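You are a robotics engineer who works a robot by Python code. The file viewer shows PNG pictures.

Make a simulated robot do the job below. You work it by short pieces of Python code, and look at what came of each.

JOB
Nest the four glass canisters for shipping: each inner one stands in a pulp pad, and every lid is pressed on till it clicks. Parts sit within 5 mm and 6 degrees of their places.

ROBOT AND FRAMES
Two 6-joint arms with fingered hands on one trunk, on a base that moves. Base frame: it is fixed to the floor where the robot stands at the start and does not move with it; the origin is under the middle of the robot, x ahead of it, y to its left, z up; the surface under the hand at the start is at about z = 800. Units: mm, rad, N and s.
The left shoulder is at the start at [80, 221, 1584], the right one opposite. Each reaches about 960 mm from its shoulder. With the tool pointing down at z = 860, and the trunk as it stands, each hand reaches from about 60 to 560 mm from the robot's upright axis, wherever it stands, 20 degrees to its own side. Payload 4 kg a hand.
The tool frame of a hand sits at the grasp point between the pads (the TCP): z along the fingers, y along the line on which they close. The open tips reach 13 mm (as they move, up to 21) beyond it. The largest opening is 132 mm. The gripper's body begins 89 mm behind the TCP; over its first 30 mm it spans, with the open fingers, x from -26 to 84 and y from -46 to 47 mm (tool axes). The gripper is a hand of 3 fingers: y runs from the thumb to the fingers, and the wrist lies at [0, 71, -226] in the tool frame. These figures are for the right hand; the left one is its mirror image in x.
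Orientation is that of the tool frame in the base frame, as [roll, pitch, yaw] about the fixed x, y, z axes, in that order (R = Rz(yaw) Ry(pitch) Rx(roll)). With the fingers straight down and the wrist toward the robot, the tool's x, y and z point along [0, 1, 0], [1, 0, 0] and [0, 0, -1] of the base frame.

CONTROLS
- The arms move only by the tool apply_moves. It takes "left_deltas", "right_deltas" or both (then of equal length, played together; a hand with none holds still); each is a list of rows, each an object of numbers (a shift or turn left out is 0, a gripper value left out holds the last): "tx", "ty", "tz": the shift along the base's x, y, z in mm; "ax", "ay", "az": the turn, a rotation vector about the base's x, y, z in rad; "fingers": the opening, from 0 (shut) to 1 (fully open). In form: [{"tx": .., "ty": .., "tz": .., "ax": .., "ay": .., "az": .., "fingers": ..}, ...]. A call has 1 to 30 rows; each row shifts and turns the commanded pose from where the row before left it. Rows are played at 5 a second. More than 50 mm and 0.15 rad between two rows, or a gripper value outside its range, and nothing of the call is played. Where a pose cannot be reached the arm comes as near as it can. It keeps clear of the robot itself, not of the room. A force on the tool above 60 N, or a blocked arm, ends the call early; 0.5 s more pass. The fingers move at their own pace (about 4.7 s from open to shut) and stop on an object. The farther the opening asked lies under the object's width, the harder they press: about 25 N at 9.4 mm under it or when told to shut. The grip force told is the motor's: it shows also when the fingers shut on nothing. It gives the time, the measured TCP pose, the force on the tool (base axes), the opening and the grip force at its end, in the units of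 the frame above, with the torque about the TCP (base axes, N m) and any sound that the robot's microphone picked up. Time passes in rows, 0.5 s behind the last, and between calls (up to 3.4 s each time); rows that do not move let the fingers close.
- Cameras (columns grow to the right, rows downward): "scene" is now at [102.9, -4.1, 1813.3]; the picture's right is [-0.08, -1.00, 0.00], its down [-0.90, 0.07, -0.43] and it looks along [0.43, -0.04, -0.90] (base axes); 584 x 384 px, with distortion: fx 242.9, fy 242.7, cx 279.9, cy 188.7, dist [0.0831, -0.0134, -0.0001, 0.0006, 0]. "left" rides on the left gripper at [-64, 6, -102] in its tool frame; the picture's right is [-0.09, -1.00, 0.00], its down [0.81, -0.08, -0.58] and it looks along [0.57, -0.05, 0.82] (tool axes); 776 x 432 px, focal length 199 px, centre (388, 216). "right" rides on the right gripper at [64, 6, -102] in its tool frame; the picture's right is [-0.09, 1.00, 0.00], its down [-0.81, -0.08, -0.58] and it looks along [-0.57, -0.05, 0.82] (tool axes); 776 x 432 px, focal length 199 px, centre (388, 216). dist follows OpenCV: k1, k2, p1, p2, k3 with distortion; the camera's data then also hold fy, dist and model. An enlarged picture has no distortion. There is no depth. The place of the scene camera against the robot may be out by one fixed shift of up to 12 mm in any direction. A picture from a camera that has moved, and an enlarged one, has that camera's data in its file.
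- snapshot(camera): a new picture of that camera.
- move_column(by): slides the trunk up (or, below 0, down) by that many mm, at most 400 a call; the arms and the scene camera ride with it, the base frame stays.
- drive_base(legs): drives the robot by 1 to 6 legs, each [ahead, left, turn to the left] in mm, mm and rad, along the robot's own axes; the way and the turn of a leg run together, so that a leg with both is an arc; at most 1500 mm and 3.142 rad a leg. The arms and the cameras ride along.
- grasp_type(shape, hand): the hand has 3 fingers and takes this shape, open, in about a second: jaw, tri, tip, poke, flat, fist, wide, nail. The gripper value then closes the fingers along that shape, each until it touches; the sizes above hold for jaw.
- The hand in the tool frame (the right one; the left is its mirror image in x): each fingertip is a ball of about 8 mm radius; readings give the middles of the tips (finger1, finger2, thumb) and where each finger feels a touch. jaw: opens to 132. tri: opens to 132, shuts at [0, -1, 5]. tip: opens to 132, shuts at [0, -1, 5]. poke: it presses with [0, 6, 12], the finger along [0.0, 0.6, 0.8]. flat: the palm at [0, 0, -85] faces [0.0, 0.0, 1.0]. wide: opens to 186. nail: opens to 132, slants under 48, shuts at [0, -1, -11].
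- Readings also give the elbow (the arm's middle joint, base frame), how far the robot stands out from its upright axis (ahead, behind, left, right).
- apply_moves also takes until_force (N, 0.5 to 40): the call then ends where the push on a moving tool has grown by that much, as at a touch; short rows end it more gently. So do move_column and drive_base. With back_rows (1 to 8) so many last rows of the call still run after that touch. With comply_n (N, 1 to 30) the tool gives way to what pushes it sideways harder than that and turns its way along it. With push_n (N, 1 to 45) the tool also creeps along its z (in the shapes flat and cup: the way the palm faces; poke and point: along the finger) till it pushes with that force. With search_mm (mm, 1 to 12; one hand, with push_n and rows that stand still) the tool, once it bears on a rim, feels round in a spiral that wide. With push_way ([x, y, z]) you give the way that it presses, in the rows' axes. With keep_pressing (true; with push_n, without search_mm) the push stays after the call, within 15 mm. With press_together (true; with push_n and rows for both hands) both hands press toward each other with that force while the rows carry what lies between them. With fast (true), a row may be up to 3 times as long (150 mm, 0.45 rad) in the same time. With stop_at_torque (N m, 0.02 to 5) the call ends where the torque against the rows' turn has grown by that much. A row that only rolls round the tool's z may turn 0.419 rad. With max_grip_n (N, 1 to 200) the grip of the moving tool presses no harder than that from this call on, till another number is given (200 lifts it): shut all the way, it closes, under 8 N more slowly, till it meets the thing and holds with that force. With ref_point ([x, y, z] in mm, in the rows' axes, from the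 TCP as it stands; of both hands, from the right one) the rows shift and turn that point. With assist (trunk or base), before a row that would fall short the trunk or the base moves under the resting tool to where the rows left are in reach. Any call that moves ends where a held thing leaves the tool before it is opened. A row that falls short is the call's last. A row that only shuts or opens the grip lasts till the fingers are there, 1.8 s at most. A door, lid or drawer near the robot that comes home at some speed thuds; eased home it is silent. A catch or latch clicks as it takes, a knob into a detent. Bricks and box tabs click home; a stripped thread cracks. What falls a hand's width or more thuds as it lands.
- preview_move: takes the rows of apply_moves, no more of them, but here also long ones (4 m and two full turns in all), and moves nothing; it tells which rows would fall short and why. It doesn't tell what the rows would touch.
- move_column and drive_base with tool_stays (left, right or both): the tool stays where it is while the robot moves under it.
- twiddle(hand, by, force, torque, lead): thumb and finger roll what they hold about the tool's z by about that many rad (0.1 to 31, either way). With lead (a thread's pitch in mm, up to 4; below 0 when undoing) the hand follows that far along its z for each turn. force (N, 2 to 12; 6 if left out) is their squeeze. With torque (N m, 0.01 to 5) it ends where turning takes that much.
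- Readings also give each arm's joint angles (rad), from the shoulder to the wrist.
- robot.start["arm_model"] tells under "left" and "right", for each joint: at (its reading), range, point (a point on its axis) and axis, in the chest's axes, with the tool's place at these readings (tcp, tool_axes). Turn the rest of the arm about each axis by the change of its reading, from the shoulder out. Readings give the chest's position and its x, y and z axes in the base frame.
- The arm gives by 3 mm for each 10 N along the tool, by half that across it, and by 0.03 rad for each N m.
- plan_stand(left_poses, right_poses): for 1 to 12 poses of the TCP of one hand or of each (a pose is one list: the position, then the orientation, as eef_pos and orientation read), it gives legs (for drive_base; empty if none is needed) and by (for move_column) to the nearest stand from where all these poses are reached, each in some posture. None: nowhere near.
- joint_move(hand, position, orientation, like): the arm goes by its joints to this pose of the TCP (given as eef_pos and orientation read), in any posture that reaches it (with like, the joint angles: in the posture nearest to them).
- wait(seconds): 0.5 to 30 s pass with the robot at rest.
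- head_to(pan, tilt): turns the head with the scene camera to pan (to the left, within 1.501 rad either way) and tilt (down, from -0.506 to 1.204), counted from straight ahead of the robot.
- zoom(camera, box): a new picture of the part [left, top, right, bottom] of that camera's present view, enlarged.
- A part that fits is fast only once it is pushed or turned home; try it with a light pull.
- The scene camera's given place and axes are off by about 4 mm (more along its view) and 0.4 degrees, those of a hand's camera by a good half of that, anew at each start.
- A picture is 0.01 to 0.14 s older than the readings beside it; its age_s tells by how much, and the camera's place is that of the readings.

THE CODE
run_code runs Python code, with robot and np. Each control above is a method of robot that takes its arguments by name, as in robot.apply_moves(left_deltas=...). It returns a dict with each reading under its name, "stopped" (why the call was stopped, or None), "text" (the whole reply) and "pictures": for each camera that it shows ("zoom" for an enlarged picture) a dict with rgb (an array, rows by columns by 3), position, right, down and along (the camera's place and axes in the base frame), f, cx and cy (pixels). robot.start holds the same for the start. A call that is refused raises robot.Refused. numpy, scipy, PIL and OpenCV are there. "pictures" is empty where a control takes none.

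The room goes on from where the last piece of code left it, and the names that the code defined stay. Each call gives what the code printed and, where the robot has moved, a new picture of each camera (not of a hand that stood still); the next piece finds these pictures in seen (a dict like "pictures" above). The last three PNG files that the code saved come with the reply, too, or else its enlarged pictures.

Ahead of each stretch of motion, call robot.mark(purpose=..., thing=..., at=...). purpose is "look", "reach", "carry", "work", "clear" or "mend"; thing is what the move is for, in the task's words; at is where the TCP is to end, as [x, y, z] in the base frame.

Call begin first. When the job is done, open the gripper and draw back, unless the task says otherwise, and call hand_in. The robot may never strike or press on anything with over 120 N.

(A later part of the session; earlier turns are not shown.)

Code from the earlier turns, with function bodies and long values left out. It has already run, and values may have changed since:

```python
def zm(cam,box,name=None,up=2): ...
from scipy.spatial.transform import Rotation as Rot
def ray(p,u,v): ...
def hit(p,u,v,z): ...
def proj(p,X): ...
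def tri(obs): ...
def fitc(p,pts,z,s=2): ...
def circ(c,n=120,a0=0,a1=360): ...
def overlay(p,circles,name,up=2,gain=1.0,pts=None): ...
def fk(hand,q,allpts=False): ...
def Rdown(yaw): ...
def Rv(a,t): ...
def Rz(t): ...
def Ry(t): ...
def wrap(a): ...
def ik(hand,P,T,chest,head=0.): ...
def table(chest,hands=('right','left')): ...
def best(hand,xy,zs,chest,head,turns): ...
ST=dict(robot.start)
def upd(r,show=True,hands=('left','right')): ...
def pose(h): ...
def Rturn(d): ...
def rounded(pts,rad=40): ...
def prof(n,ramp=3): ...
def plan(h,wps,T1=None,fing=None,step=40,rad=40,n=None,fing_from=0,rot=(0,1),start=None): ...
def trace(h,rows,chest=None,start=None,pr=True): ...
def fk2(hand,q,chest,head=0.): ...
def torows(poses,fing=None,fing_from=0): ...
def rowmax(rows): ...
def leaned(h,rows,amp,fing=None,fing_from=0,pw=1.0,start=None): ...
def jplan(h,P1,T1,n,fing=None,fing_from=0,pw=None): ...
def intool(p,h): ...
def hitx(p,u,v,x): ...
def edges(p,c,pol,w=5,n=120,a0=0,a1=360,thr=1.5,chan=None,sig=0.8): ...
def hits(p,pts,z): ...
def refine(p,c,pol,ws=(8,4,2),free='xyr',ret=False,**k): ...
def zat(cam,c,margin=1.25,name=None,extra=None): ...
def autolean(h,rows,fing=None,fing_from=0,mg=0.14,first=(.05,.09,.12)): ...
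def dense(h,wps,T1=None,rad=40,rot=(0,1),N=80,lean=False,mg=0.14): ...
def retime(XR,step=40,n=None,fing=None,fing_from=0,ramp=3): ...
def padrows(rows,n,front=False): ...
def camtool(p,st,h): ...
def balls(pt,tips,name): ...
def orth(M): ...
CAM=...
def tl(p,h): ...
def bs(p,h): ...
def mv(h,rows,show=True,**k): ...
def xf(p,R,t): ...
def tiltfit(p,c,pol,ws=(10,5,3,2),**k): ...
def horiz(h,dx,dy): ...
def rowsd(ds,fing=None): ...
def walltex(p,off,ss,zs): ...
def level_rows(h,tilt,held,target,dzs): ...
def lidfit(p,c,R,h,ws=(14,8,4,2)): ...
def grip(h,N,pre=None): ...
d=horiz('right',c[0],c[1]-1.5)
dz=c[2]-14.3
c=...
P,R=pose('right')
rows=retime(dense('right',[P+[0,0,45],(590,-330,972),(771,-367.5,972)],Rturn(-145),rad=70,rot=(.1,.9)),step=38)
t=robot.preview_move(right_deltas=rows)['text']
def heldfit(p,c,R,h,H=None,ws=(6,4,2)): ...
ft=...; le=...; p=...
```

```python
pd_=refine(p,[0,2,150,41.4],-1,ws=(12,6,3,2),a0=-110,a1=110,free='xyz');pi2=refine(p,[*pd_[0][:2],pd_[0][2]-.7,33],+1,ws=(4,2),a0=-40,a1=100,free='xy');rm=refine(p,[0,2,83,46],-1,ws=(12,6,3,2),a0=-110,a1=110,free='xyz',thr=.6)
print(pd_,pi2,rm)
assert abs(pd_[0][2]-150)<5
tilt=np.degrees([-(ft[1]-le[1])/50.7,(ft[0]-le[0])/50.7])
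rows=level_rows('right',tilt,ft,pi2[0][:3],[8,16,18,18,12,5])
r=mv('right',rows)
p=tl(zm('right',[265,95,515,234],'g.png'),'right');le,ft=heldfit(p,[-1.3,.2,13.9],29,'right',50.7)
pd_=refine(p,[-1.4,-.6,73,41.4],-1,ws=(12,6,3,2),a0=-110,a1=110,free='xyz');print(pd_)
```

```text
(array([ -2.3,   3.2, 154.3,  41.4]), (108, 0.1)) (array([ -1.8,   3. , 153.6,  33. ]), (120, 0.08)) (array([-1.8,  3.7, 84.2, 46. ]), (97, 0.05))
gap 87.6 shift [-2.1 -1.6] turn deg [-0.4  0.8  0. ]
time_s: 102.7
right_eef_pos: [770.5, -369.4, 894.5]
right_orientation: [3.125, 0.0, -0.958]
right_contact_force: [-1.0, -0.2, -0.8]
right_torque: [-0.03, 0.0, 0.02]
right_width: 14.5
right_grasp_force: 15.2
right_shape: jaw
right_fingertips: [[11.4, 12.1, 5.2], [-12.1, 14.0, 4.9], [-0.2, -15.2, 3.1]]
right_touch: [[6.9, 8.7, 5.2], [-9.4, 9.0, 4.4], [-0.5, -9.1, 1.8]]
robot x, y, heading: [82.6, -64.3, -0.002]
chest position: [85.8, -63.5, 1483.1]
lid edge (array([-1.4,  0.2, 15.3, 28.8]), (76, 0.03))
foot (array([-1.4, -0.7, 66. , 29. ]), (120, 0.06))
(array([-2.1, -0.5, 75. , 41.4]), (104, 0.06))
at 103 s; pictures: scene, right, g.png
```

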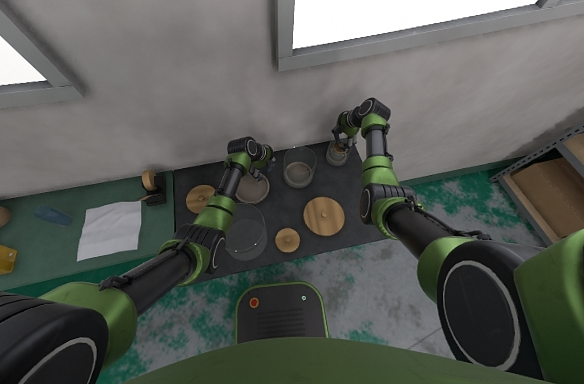

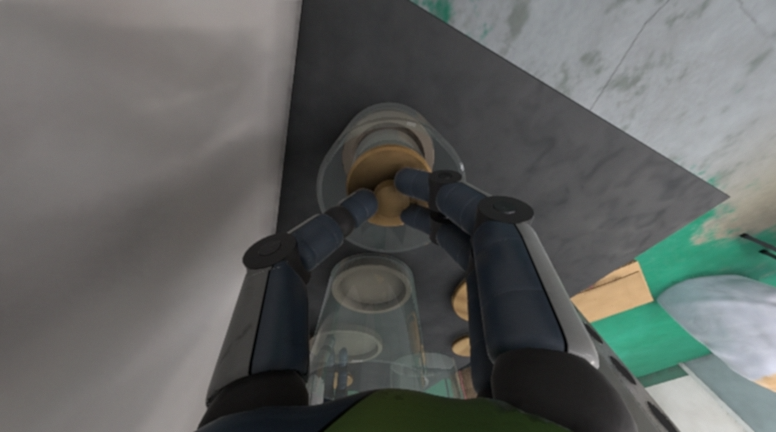

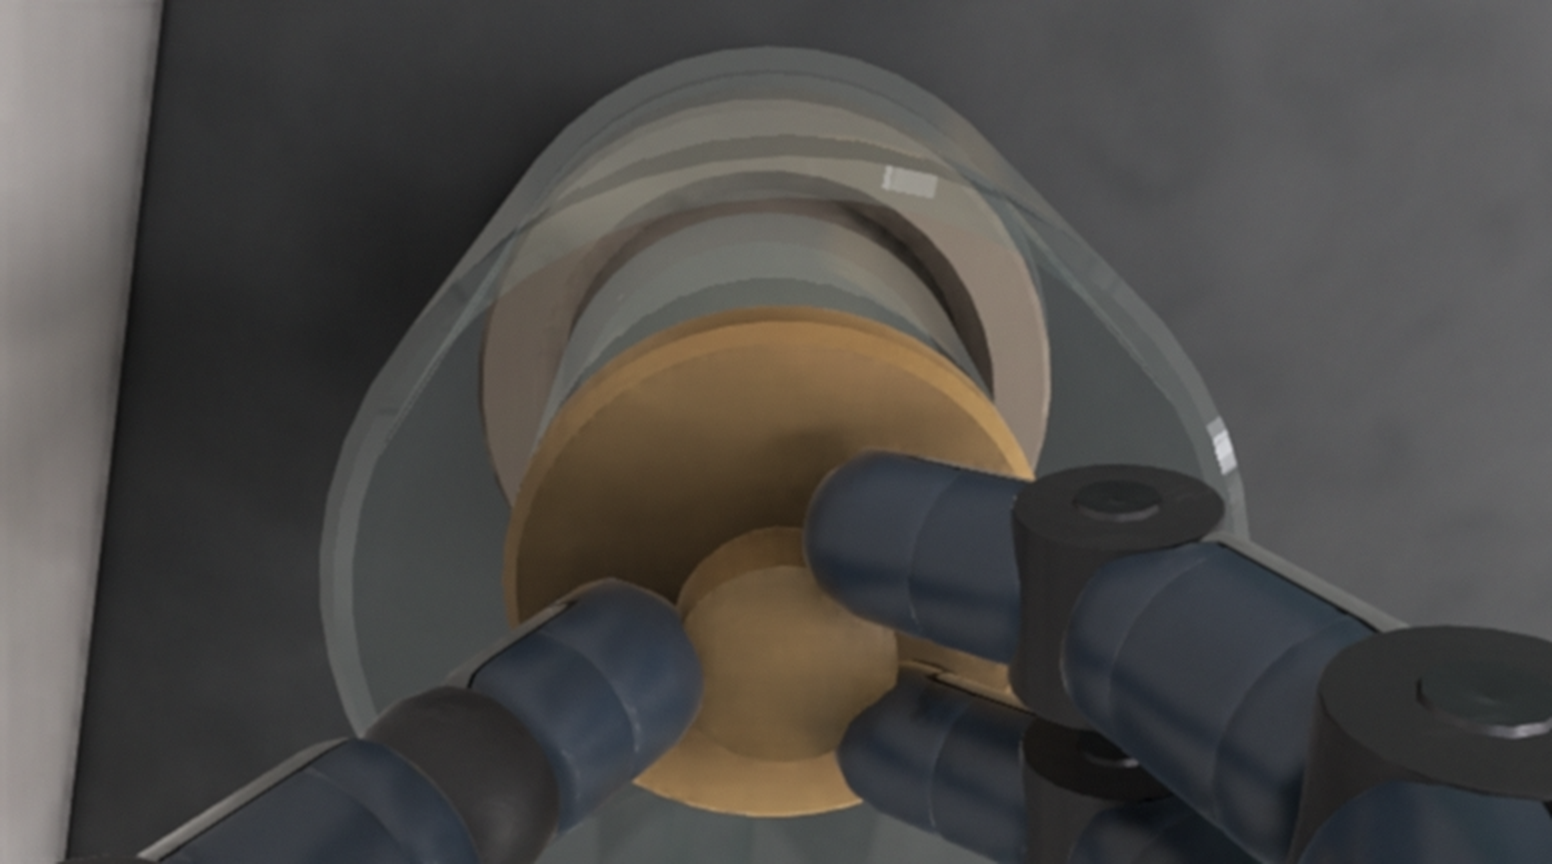

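```python
r=mv('right',[dict(tz=-x) for x in (4,4,3,2.5,2,1.5,1.2,1,1,1,1)],until_force=4)
p=tl(zm('right',[265,95,515,234],'g.png'),'right');le,ft=heldfit(p,[-1.3,.2,13.9],29,'right',50.7)
pd_=refine(p,[-1.4,-.6,56,33],+1,ws=(12,6,3,2),a0=-40,a1=60,free='xyz');print(pd_)
rm=refine(p,[-1.5,1,-10,46],-1,ws=(12,6,3,2),a0=-110,a1=80,free='xyz',thr=.6);print(rm)
sc=zat('scene',[753,-366,884,45.5],extra=[753,-366,800,45.5],name='s.png',margin=1.5)
q=bs(zm('left',[600,255,776,353],'side.png'),'left')
```

```text
time_s: 105.2
right_eef_pos: [770.5, -369.8, 878.4]
right_orientation: [3.125, -0.001, -0.958]
right_contact_force: [0.4, 1.8, 1.9]
right_torque: [0.02, -0.02, 0.0]
right_width: 14.5
right_grasp_force: 15.8
right_shape: jaw
right_fingertips: [[11.4, 12.1, 5.2], [-12.1, 14.0, 4.9], [-0.2, -15.2, 3.1]]
right_touch: [[7.4, 8.9, 5.1], [-8.9, 9.0, 5.0], [-0.2, -8.7, 2.7]]
robot x, y, heading: [82.6, -64.3, -0.002]
chest position: [85.6, -63.4, 1483.1]
stopped in row 10 (right hand): the force on the tool changed by as much as was asked; the commanded pose now lies on the row's line, as far along as the tool got
lid edge (array([-1. ,  0.5, 14.5, 28.8]), (74, 0.02))
foot (array([-1.6, -0.5, 65.2, 29. ]), (120, 0.06))
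(array([-1.6, -0.9, 56.2, 33. ]), (118, 0.05))
(array([ -2.1,   0.9, -10.7,  46. ]), (91, 0.06))
at 105 s; pictures: scene, right, g.png, s.png, side.png
```

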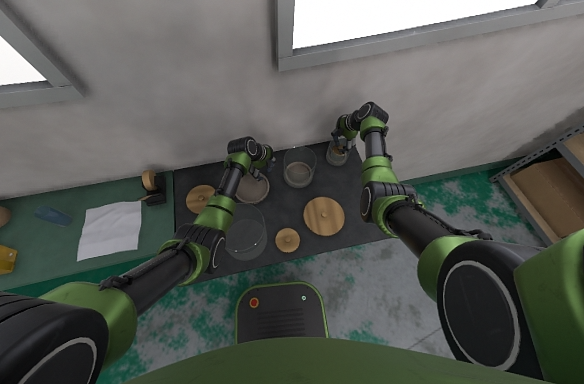

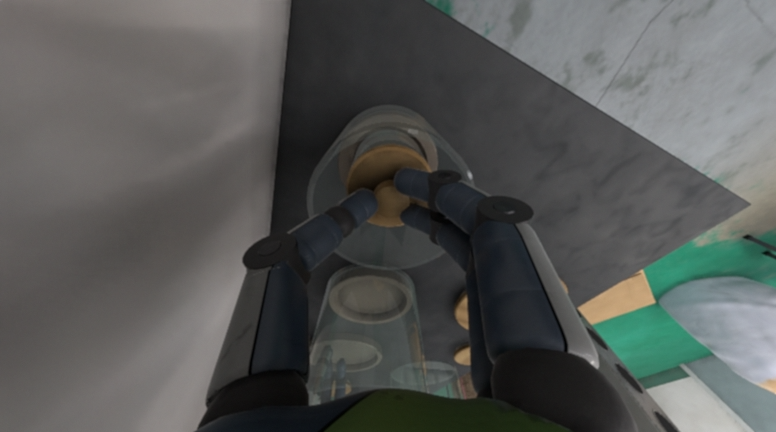

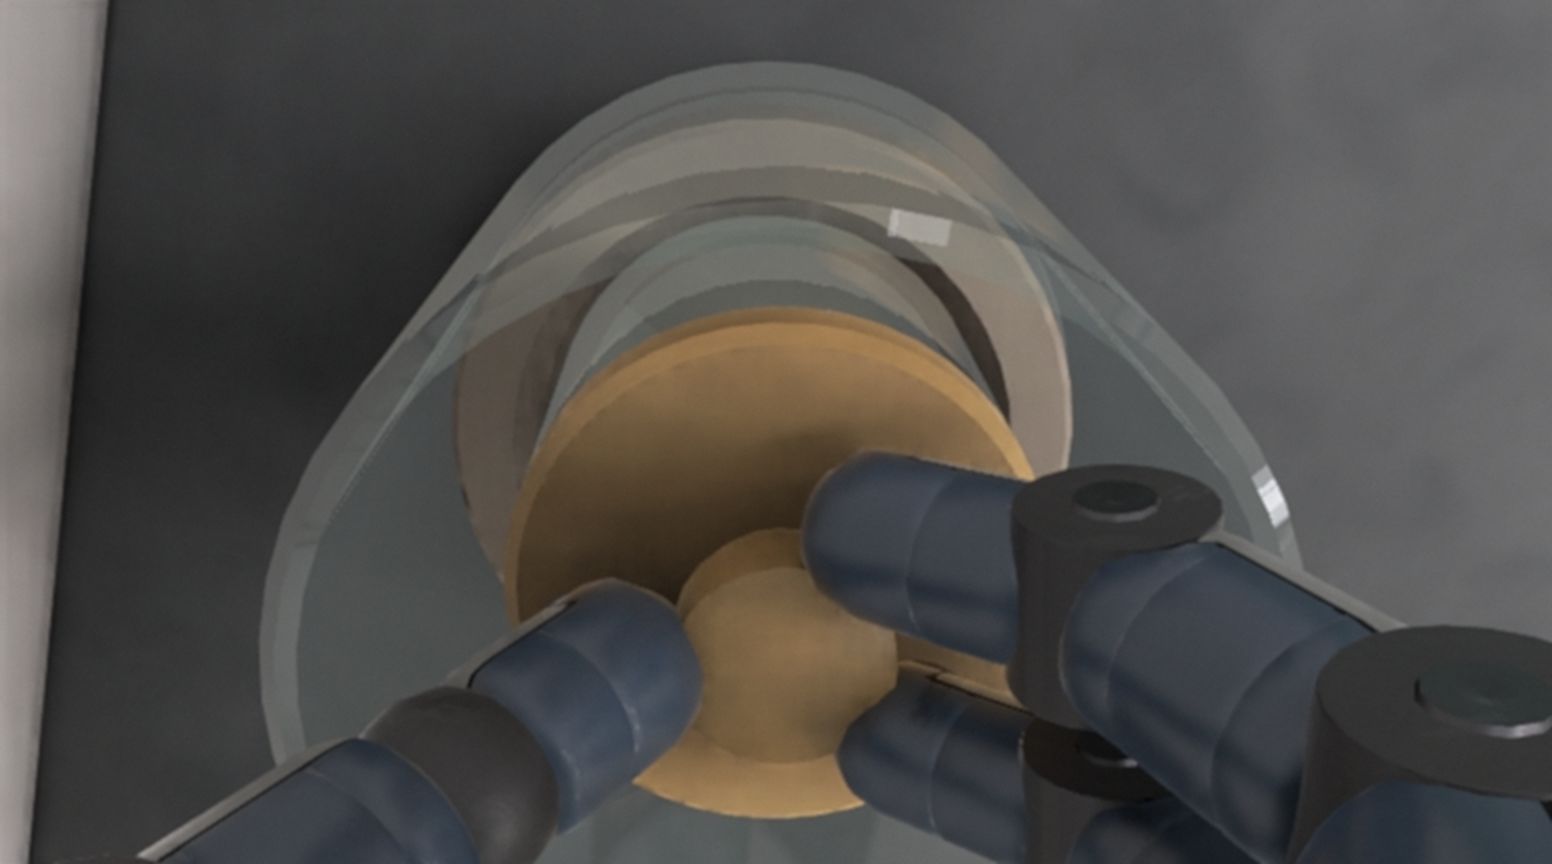

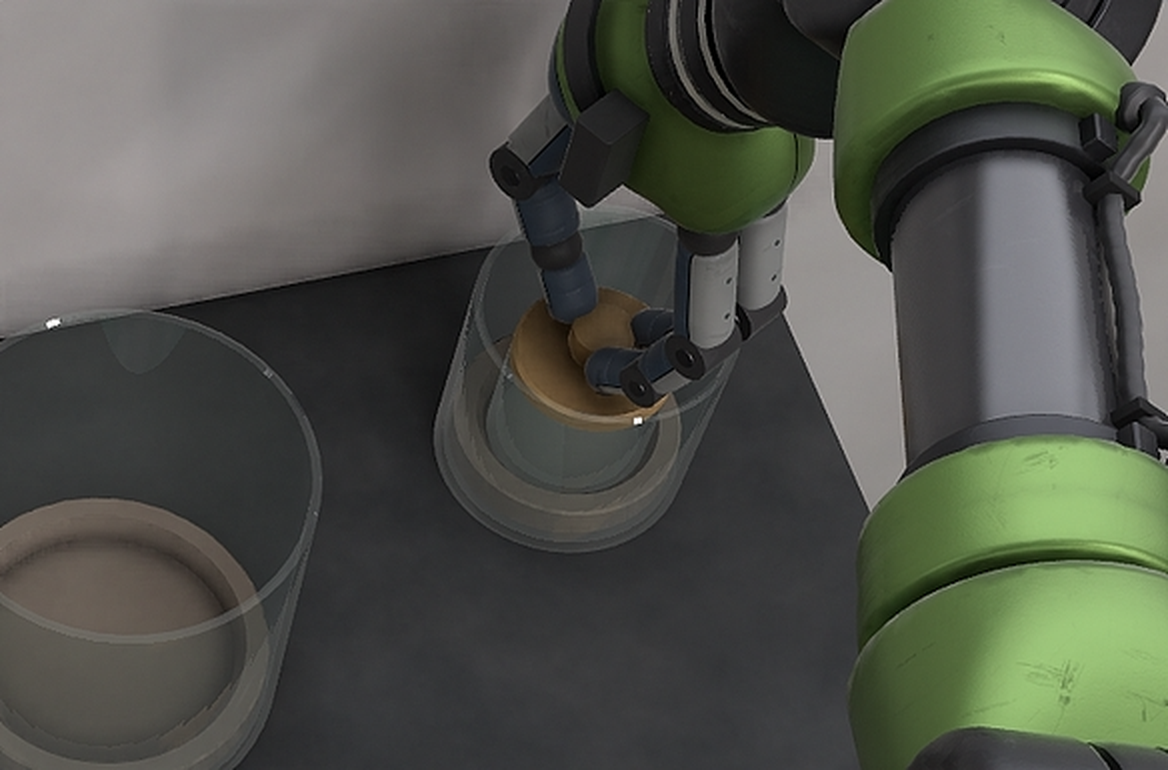

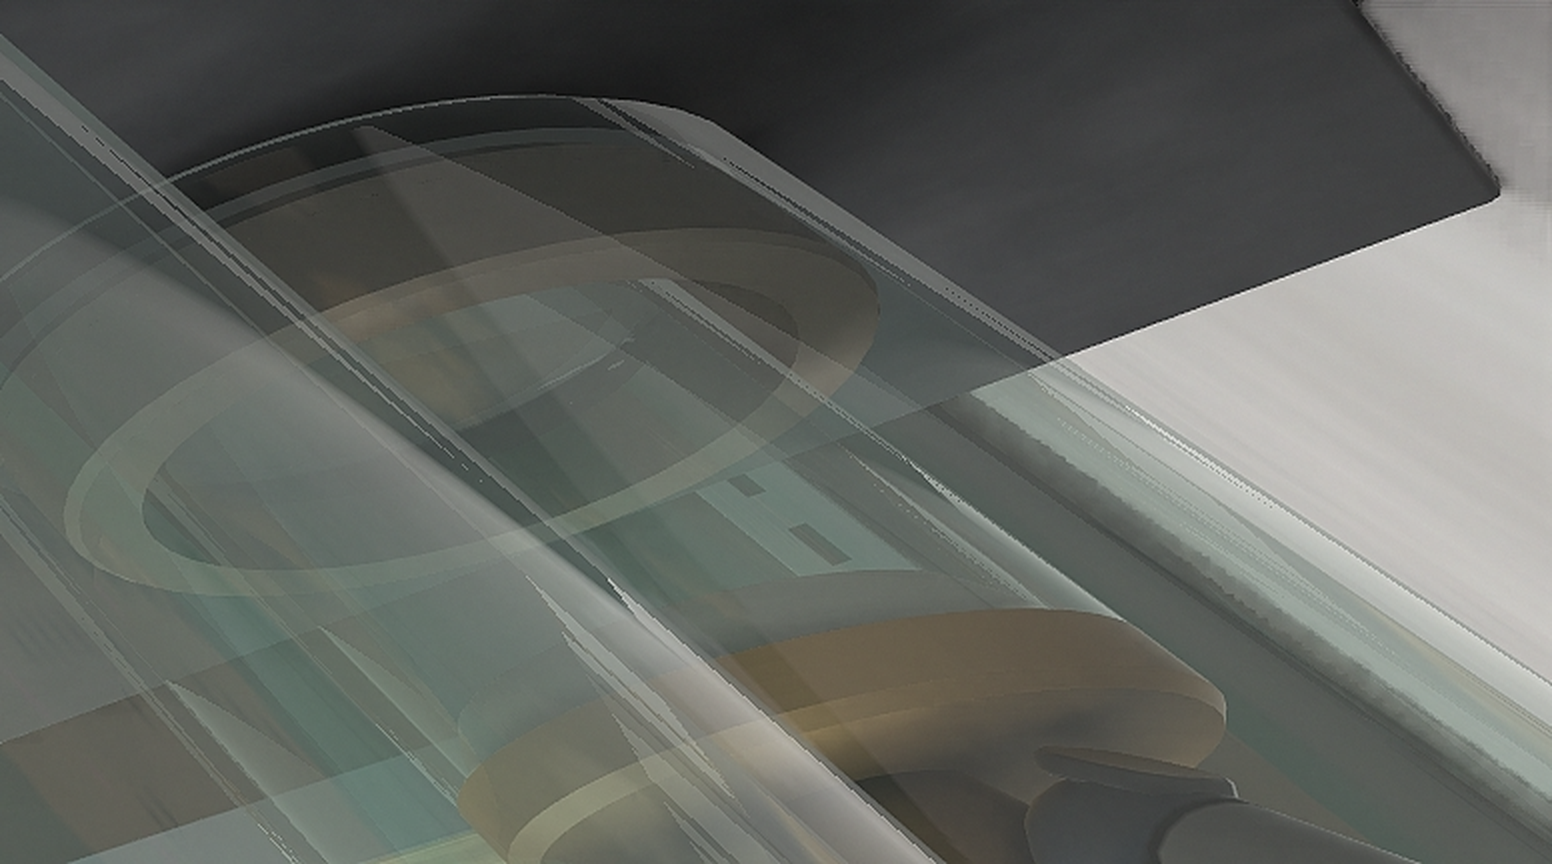

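```python
robot.mark(purpose='clear',thing='smallest canister',at=[620,-350,935])
r=mv('right',rowsd([horiz('right',0,-.5)+[0,0,.8]],fing=20.5)+[dict(tz=0.)])
pl=tl(zm('left',[120,35,500,255]),'left');f=tiltfit(pl,[0,70,31,67],+1,ws=(16,8,4,2));f2=tiltfit(pl,[*f[0][:2],f[0][2]+.7,75.4],-1,ws=(6,4,2));print(f,f2)
PL,RL=pose('left');PR,RR=pose('right')
d=RL@(f[0]-[0,0,0]);tgt=PL+d-Rturn(125)@np.array([0,70.5,0]);tgt[2]=PL[2]+d[2]+7;print(tgt)
L=retime(dense('left',[[tgt[0],tgt[1],tgt[2]+10],tgt],Rturn(125)),step=7,fing=24)
Rr=retime(dense('right',[PR+[0,0,55],(620,-350,935)],Rturn(-135),rad=25),step=28,fing=33,fing_from=4)
n=max(len(L),len(Rr));trace('right',Rr)
r=upd(robot.apply_moves(left_deltas=padrows(L,n,True),right_deltas=padrows(Rr,n)))
pl=tl(zm('left',[100,35,500,265],'g.png'),'left');f=tiltfit(pl,[0,70.5,7,67],+1,ws=(16,8,4,2));f2=tiltfit(pl,[*f[0][:2],f[0][2]+.7,75.4],-1,ws=(6,4,2));print(f,f2)
sc=zat('scene',[753,-366,884,45.5],extra=[753,-366,800,45.5],name='s.png',margin=1.5)
```

```text
time_s: 106.1
right_eef_pos: [770.1, -370.1, 877.9]
right_orientation: [3.125, -0.001, -0.958]
right_contact_force: [0.4, 0.3, 0.5]
right_torque: [0.04, 0.02, -0.02]
right_width: 19.0
right_grasp_force: 0.0
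right_shape: jaw
right_fingertips: [[11.9, 14.9, 5.1], [-11.9, 16.6, 5.4], [-0.3, -18.3, 3.5]]
robot x, y, heading: [82.6, -64.3, -0.002]
chest position: [85.7, -63.5, 1483.1]
(array([ 1.1, 70.3, 31.7]), array([0.7, 0. ]), 123, 0.016) (array([ 1.7, 70.9, 34. ]), array([0.6, 0.2]), 150, 0.079)
[690.22490514 -44.00576719 823.36190086]
10 rows, margins [0.85 0.87 0.84 0.76 0.7  0.66 0.62 0.58 0.57 0.56]
time_s: 108.5
left_eef_pos: [691.3, -45.0, 823.6]
left_orientation: [-3.142, 0.003, -2.535]
left_contact_force: [-0.8, -0.8, -0.3]
left_torque: [0.0, -0.01, 0.01]
left_width: 25.6
left_grasp_force: 0.1
left_shape: jaw
left_fingertips: [[-11.9, 20.4, 5.3], [11.9, 19.8, 5.5], [0.3, -20.8, 3.1]]
right_eef_pos: [620.1, -349.9, 935.8]
right_orientation: [3.14, 0.0, -0.782]
right_contact_force: [0.3, -0.5, 0.1]
right_torque: [-0.01, 0.01, -0.01]
right_width: 32.3
right_grasp_force: 0.1
right_shape: jaw
right_fingertips: [[11.9, 24.1, 5.3], [-12.1, 23.9, 5.7], [0.3, -26.0, 4.2]]
robot x, y, heading: [82.6, -64.3, -0.002]
chest position: [86.3, -63.6, 1483.1]
(array([ 1. , 71. ,  6.4]), array([-0.1,  0.3]), 132, 0.023) (array([ 1.6, 71.7,  8.5]), array([-0.2,  0.5]), 132, 0.056)
at 109 s; pictures: scene, right, left, g.png, s.png
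```

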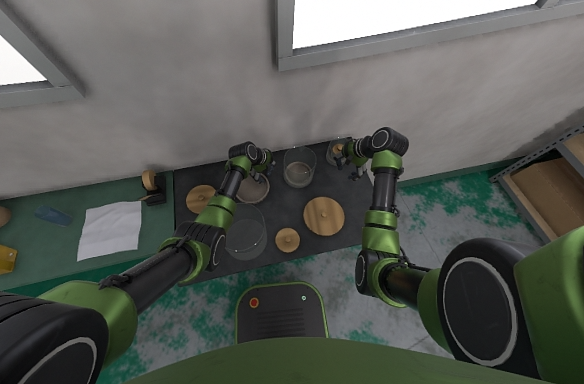

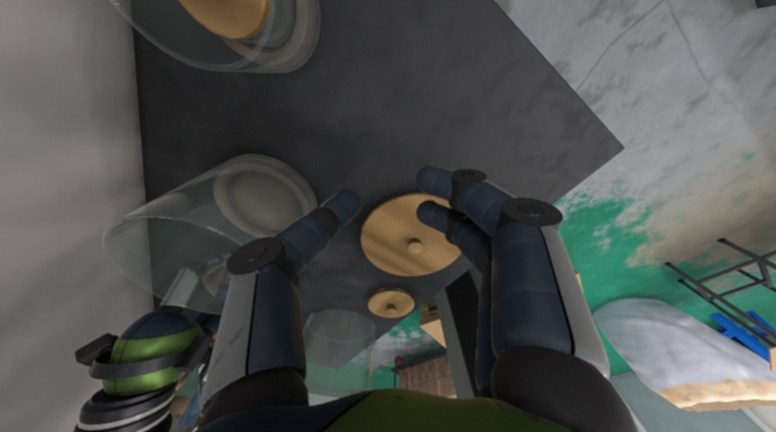

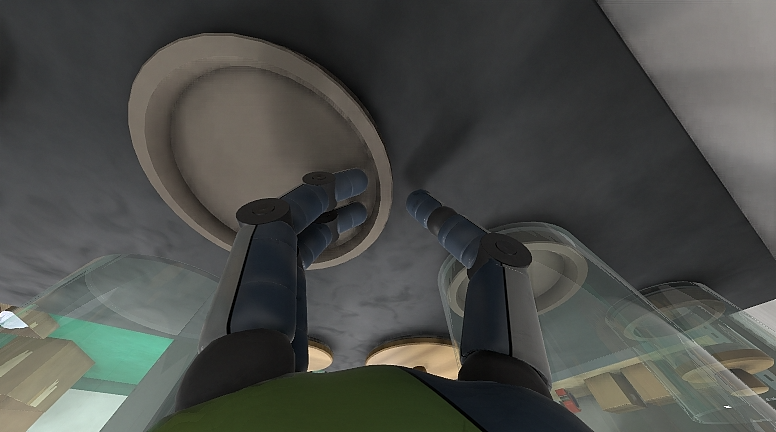

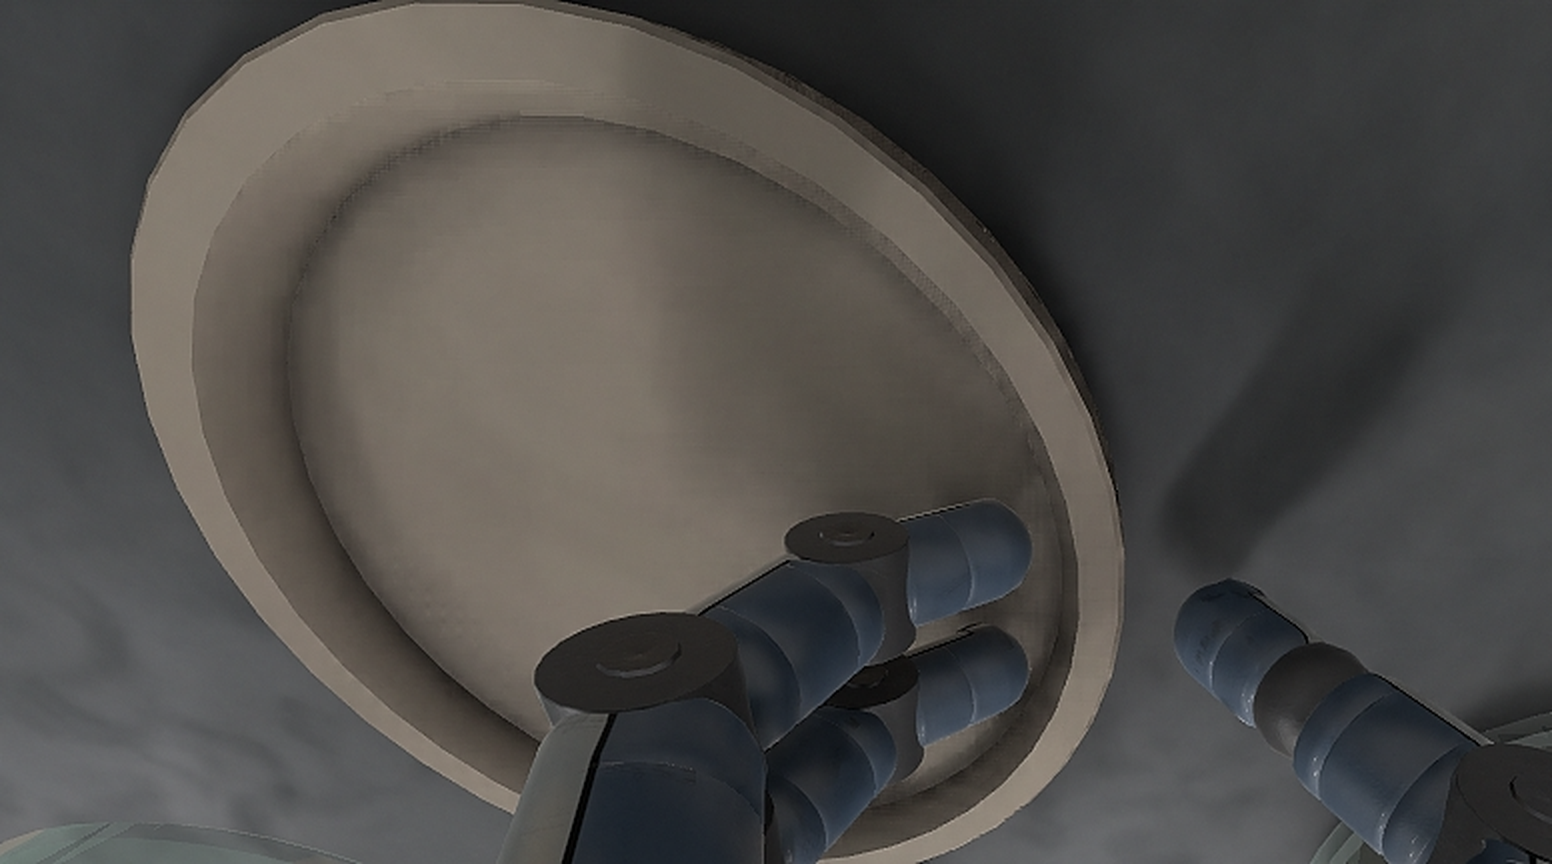

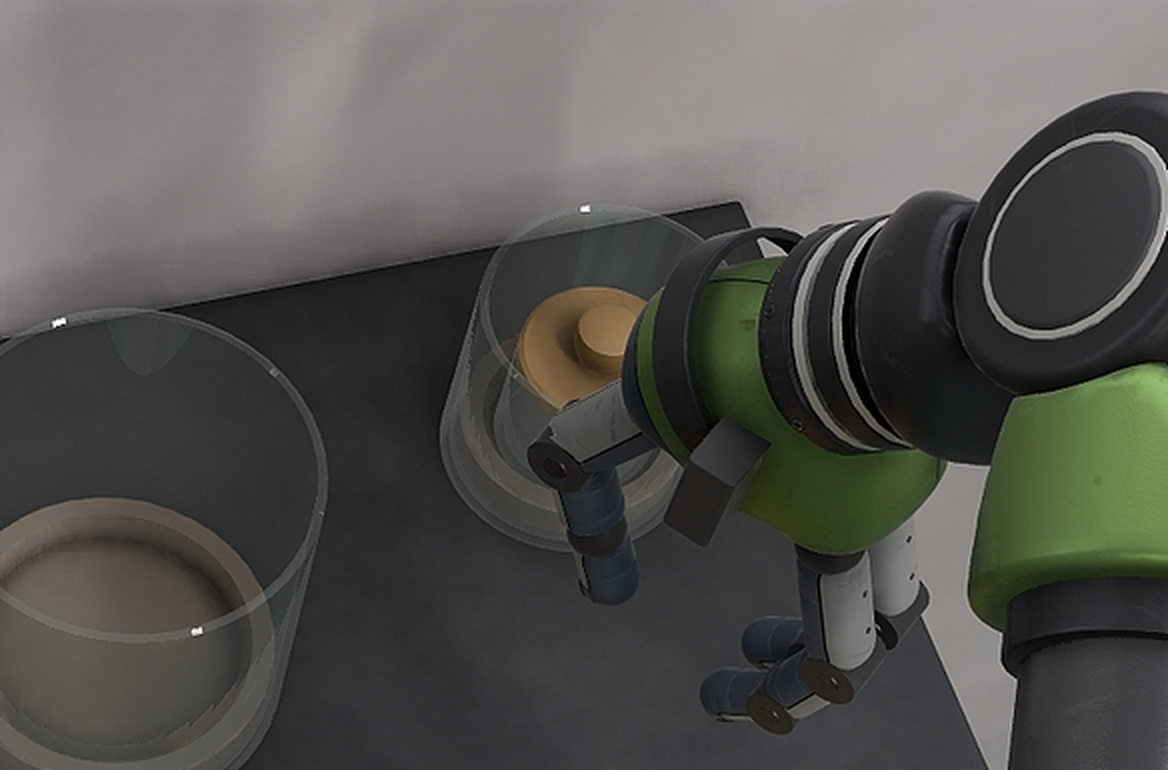

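```python
robot.mark(purpose='reach',thing='large pulp pad',at=[690,-45,818])
PL,RL=pose('left');Tp=Rturn(125)@Rv([1,0,0],np.radians(-8))
rows=retime(dense('left',[PL+horiz('left',1,0)+[0,0,-5.4]],Tp),step=3,n=3,fing=0,fing_from=1,ramp=1.5)
r=mv('left',rows+[dict(fingers=0.)]*9,max_grip_n=15)
pl=tl(zm('left',[90,25,500,265],'g.png'),'left')
def tiltfit2(p,c,ab,pol,ws=(10,5,3,2),**k):
    R_=Rot.from_rotvec([*np.radians(ab),0]).as_matrix();t,a,n,e=tiltfit(xf(p,R_,np.array(c[:3],float)),[0,0,0,c[3]],pol,ws,**k)
    return np.round(np.array(c[:3])+R_@t,1),np.round(a+ab,1),n,e
print(tiltfit2(pl,[0,70.7,-8,75.4],np.array([-8.,0]),-1,ws=(24,14,8,4,2)),tiltfit2(pl,[0,70,11,75.4],np.array([8.,0]),-1,ws=(24,14,8,4,2)))
```

```text
time_s: 111.0
left_eef_pos: [690.2, -45.5, 816.8]
left_orientation: [3.004, -0.002, -2.528]
left_contact_force: [-0.1, 0.0, 0.2]
left_mean force: [-0.02, 0.05, 1.01]
left_torque: [0.02, 0.0, 0.07]
left_width: 7.7
left_grasp_force: 14.7
left_shape: jaw
left_fingertips: [[-11.8, 9.6, 5.3], [11.6, 10.0, 5.3], [0.0, -12.2, 3.5]]
left_touch: [[-11.4, 5.1, 7.6], [12.8, 4.9, 7.7], [0.7, -5.9, 4.1]]
robot x, y, heading: [82.6, -64.3, -0.002]
chest position: [86.4, -63.8, 1483.1]
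(array([ -6.3,  69.7, -17. ]), array([-4.9, -9.3]), 38, 0.13) (array([-0.7, 68.3, 12.2]), array([7.7, 0.2]), 143, 0.055)
at 111 s; pictures: scene, left, g.png
```

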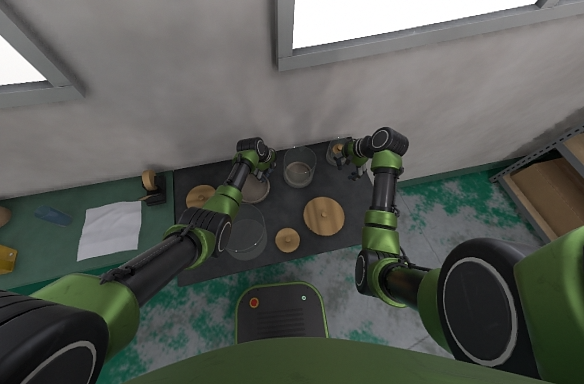

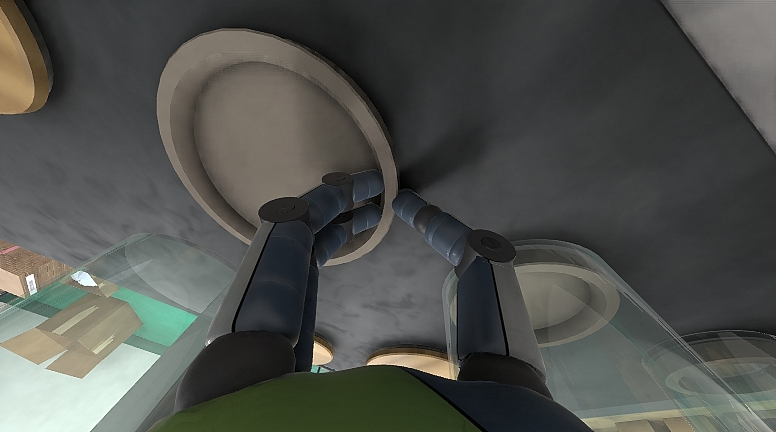

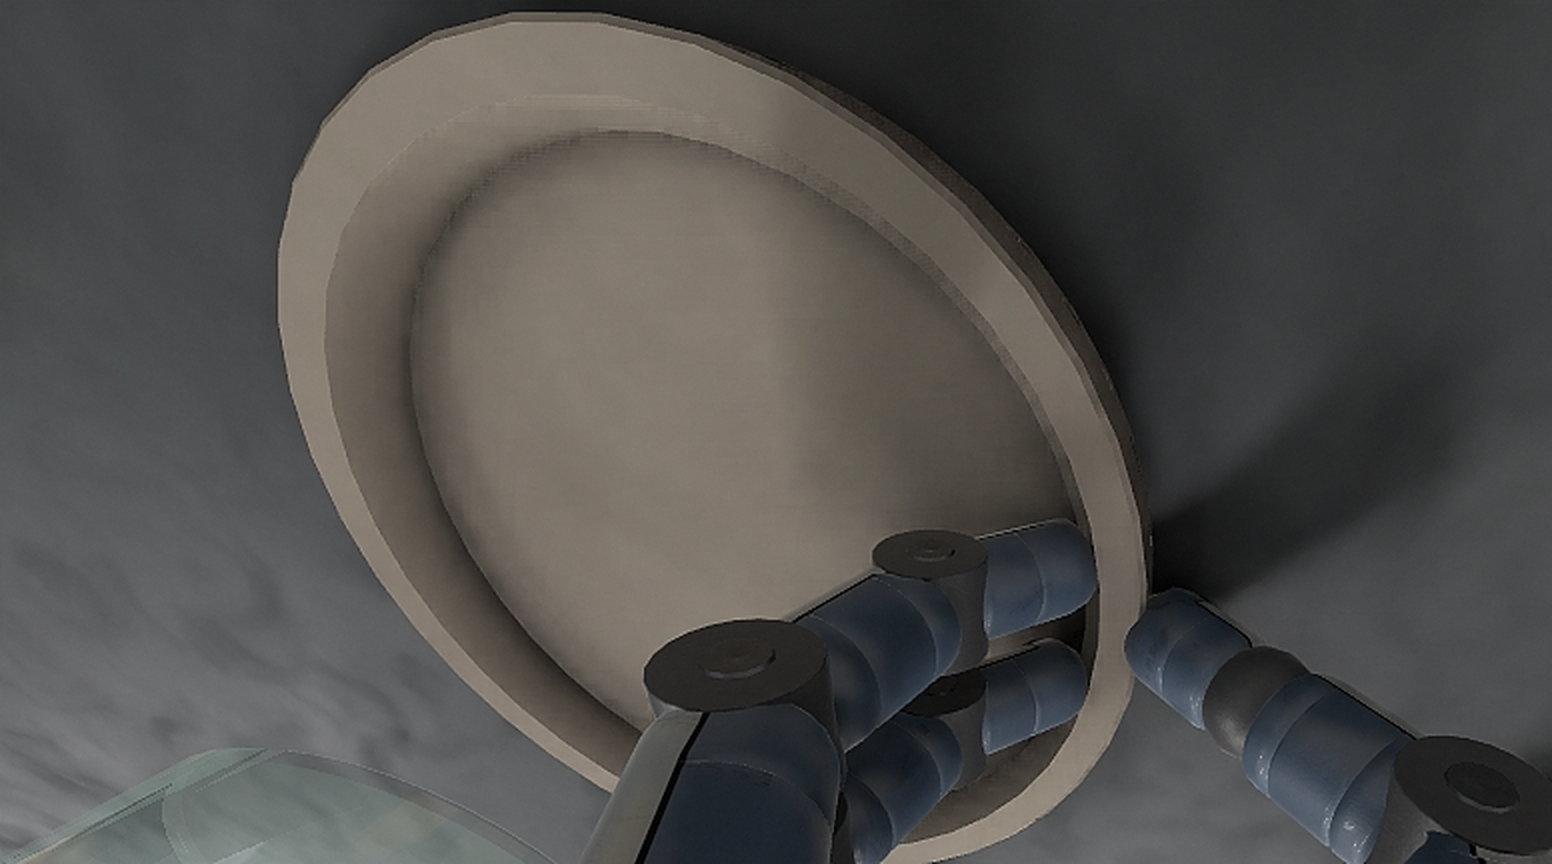

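```python
robot.mark(purpose='carry',thing='large pulp pad',at=[449,-10,922])
r=mv('left',[dict(tz=4),dict(tz=9),dict(tz=11),dict(tz=8)])
pl=tl(zm('left',[90,15,500,265],'g.png'),'left')
for ab in (8,13,18,24):
    print(ab,tiltfit2(pl,[0,69.5*np.cos(np.radians(ab)),2.7+69.5*np.sin(np.radians(ab)),75.4],np.array([ab,0.]),-1,ws=(24,14,8,4,2)))
```

```text
time_s: 112.2
left_eef_pos: [691.2, -44.4, 849.2]
left_orientation: [3.005, -0.003, -2.529]
left_contact_force: [-0.6, 1.0, -0.7]
left_torque: [0.0, -0.01, -0.04]
left_width: 8.1
left_grasp_force: 15.4
left_shape: jaw
left_fingertips: [[-11.8, 9.6, 5.3], [11.6, 10.0, 5.3], [-0.2, -11.1, 2.7]]
left_touch: [[-11.8, 4.0, 8.2], [12.6, 5.5, 6.0], [0.4, -5.4, 5.2]]
robot x, y, heading: [82.6, -64.3, -0.002]
chest position: [86.4, -63.7, 1483.1]
8 (array([-4.4, 70. ,  8.6]), array([ 9. , -5.3]), 59, 0.139)
13 (array([-3. , 68.7, 16.1]), array([13. , -4.2]), 54, 0.132)
18 (array([-1.6, 65.7, 28.2]), array([20.9, -0.8]), 144, 0.076)
24 (array([-1.6, 65.8, 28.2]), array([20.9, -0.8]), 144, 0.075)
at 112 s; pictures: scene, left, g.png
```

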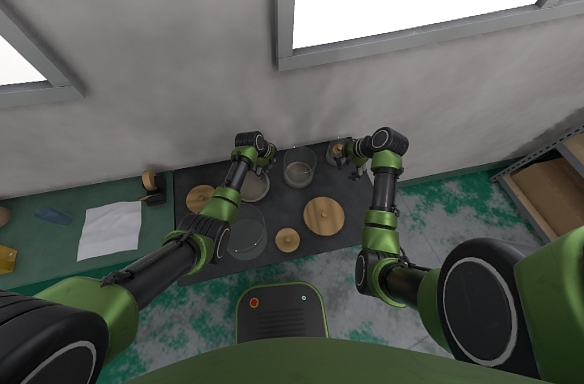

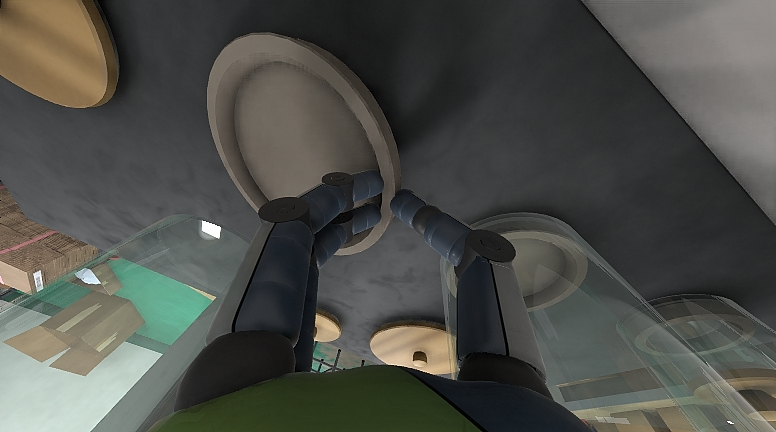

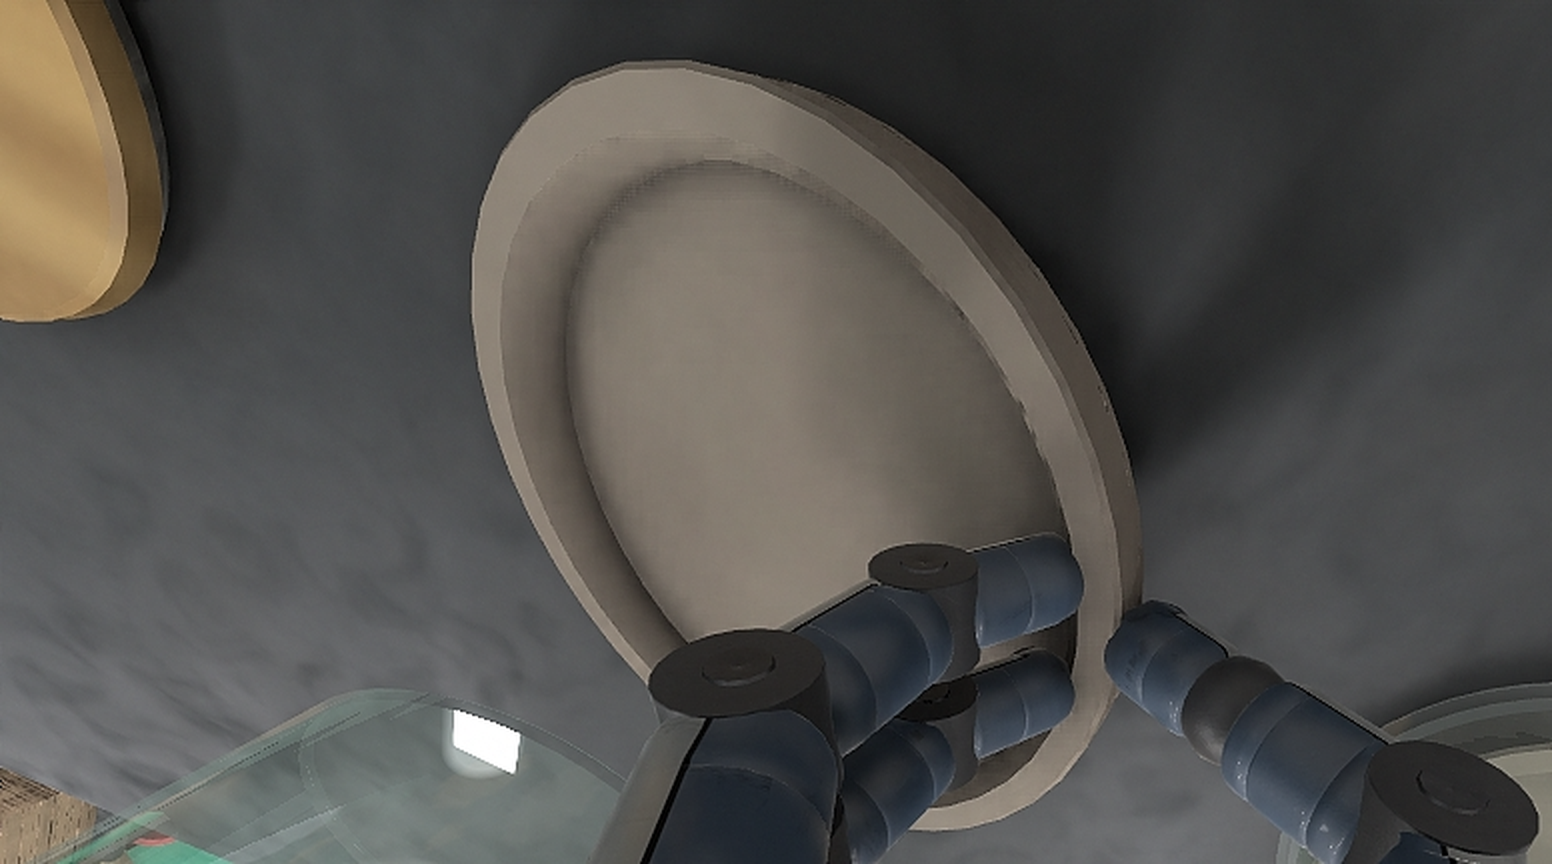

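```python
def padpose(ab0,box=[90,15,500,265],name='g.png'):
    pl=tl(zm('left',box,name),'left');best=None
    for ab in ab0:
        try: f=tiltfit2(pl,[-1,70*np.cos(np.radians(ab)),3+70*np.sin(np.radians(ab)),75.4],np.array([ab,0.]),-1,ws=(20,12,8,4,2))
        except Exception as e: continue
        if best is None or f[2]/(.1+f[3])>best[2]/(.1+best[3]): best=f
    P,R=pose('left');n=R@Rot.from_rotvec([*np.radians(best[1]),0]).as_matrix()[:,2];c=P+R@best[0]+n*6
    th=np.arccos(-n[2]);print(best,'world tilt',round(np.degrees(th),1),'centre',np.round(c,1),'lowest',round(c[2]-75*np.sin(th)-7.5*np.cos(th),1))
    return best,c,n,pl
P,R=pose('left');Rp=R@Rv([1,0,0],np.radians(20.9));foot=P+R@[-1.6,65.7,26.7]+Rp@[0,74.5,15];ax=R[:,0].copy();ax[2]=0
us=np.linspace(0,1,30);ang=np.radians(32)
X=[foot+Rv(ax,ang*u)@(P-foot)+[0,0,22*u**2] for u in us];Rs=Rot.from_matrix(np.array([Rv(ax,np.radians(33)*u)@R for u in us]))
rows=retime((np.array(X),Rs),step=14);trace('left',rows);print(np.round(foot),np.round(X[-1]))
t=robot.preview_move(left_deltas=rows)['text'];print(t)
if t.startswith('every'):
    r=mv('left',rows,max_grip_n=20)
    b,c,n,pl=padpose((14,18,22,26,30))
```

```text
10 rows, margins [0.64 0.66 0.7  0.75 0.79 0.85 0.9  0.95 0.98 0.97]
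[613.  69. 800.] [664.  -6. 937.]
every row is in reach
left fingertips at the last pose, as now bent (base frame): [[668.0, 7.0, 929.0], [649.0, -7.0, 929.0], [669.0, -15.0, 939.0]]
time_s: 114.6
left_eef_pos: [662.4, -6.8, 936.7]
left_orientation: [-2.702, -0.004, -2.531]
left_contact_force: [-0.6, 0.0, 0.5]
left_torque: [-0.04, -0.03, -0.02]
left_width: 7.4
left_grasp_force: 19.8
left_shape: jaw
left_fingertips: [[-11.8, 9.6, 5.3], [11.6, 10.0, 5.3], [-0.5, -9.7, 3.2]]
left_touch: [[-12.2, 4.6, 6.2], [13.0, 4.8, 5.6], [0.8, -4.3, 4.3]]
robot x, y, heading: [82.6, -64.3, -0.002]
chest position: [85.8, -63.2, 1483.1]
(array([-1.9, 65.6, 28.8]), array([21.7, -0.8]), 136, 0.071) world tilt 46.9 centre [639.3  29.2 878.6] lowest 818.7
at 115 s; pictures: scene, left, g.png
```

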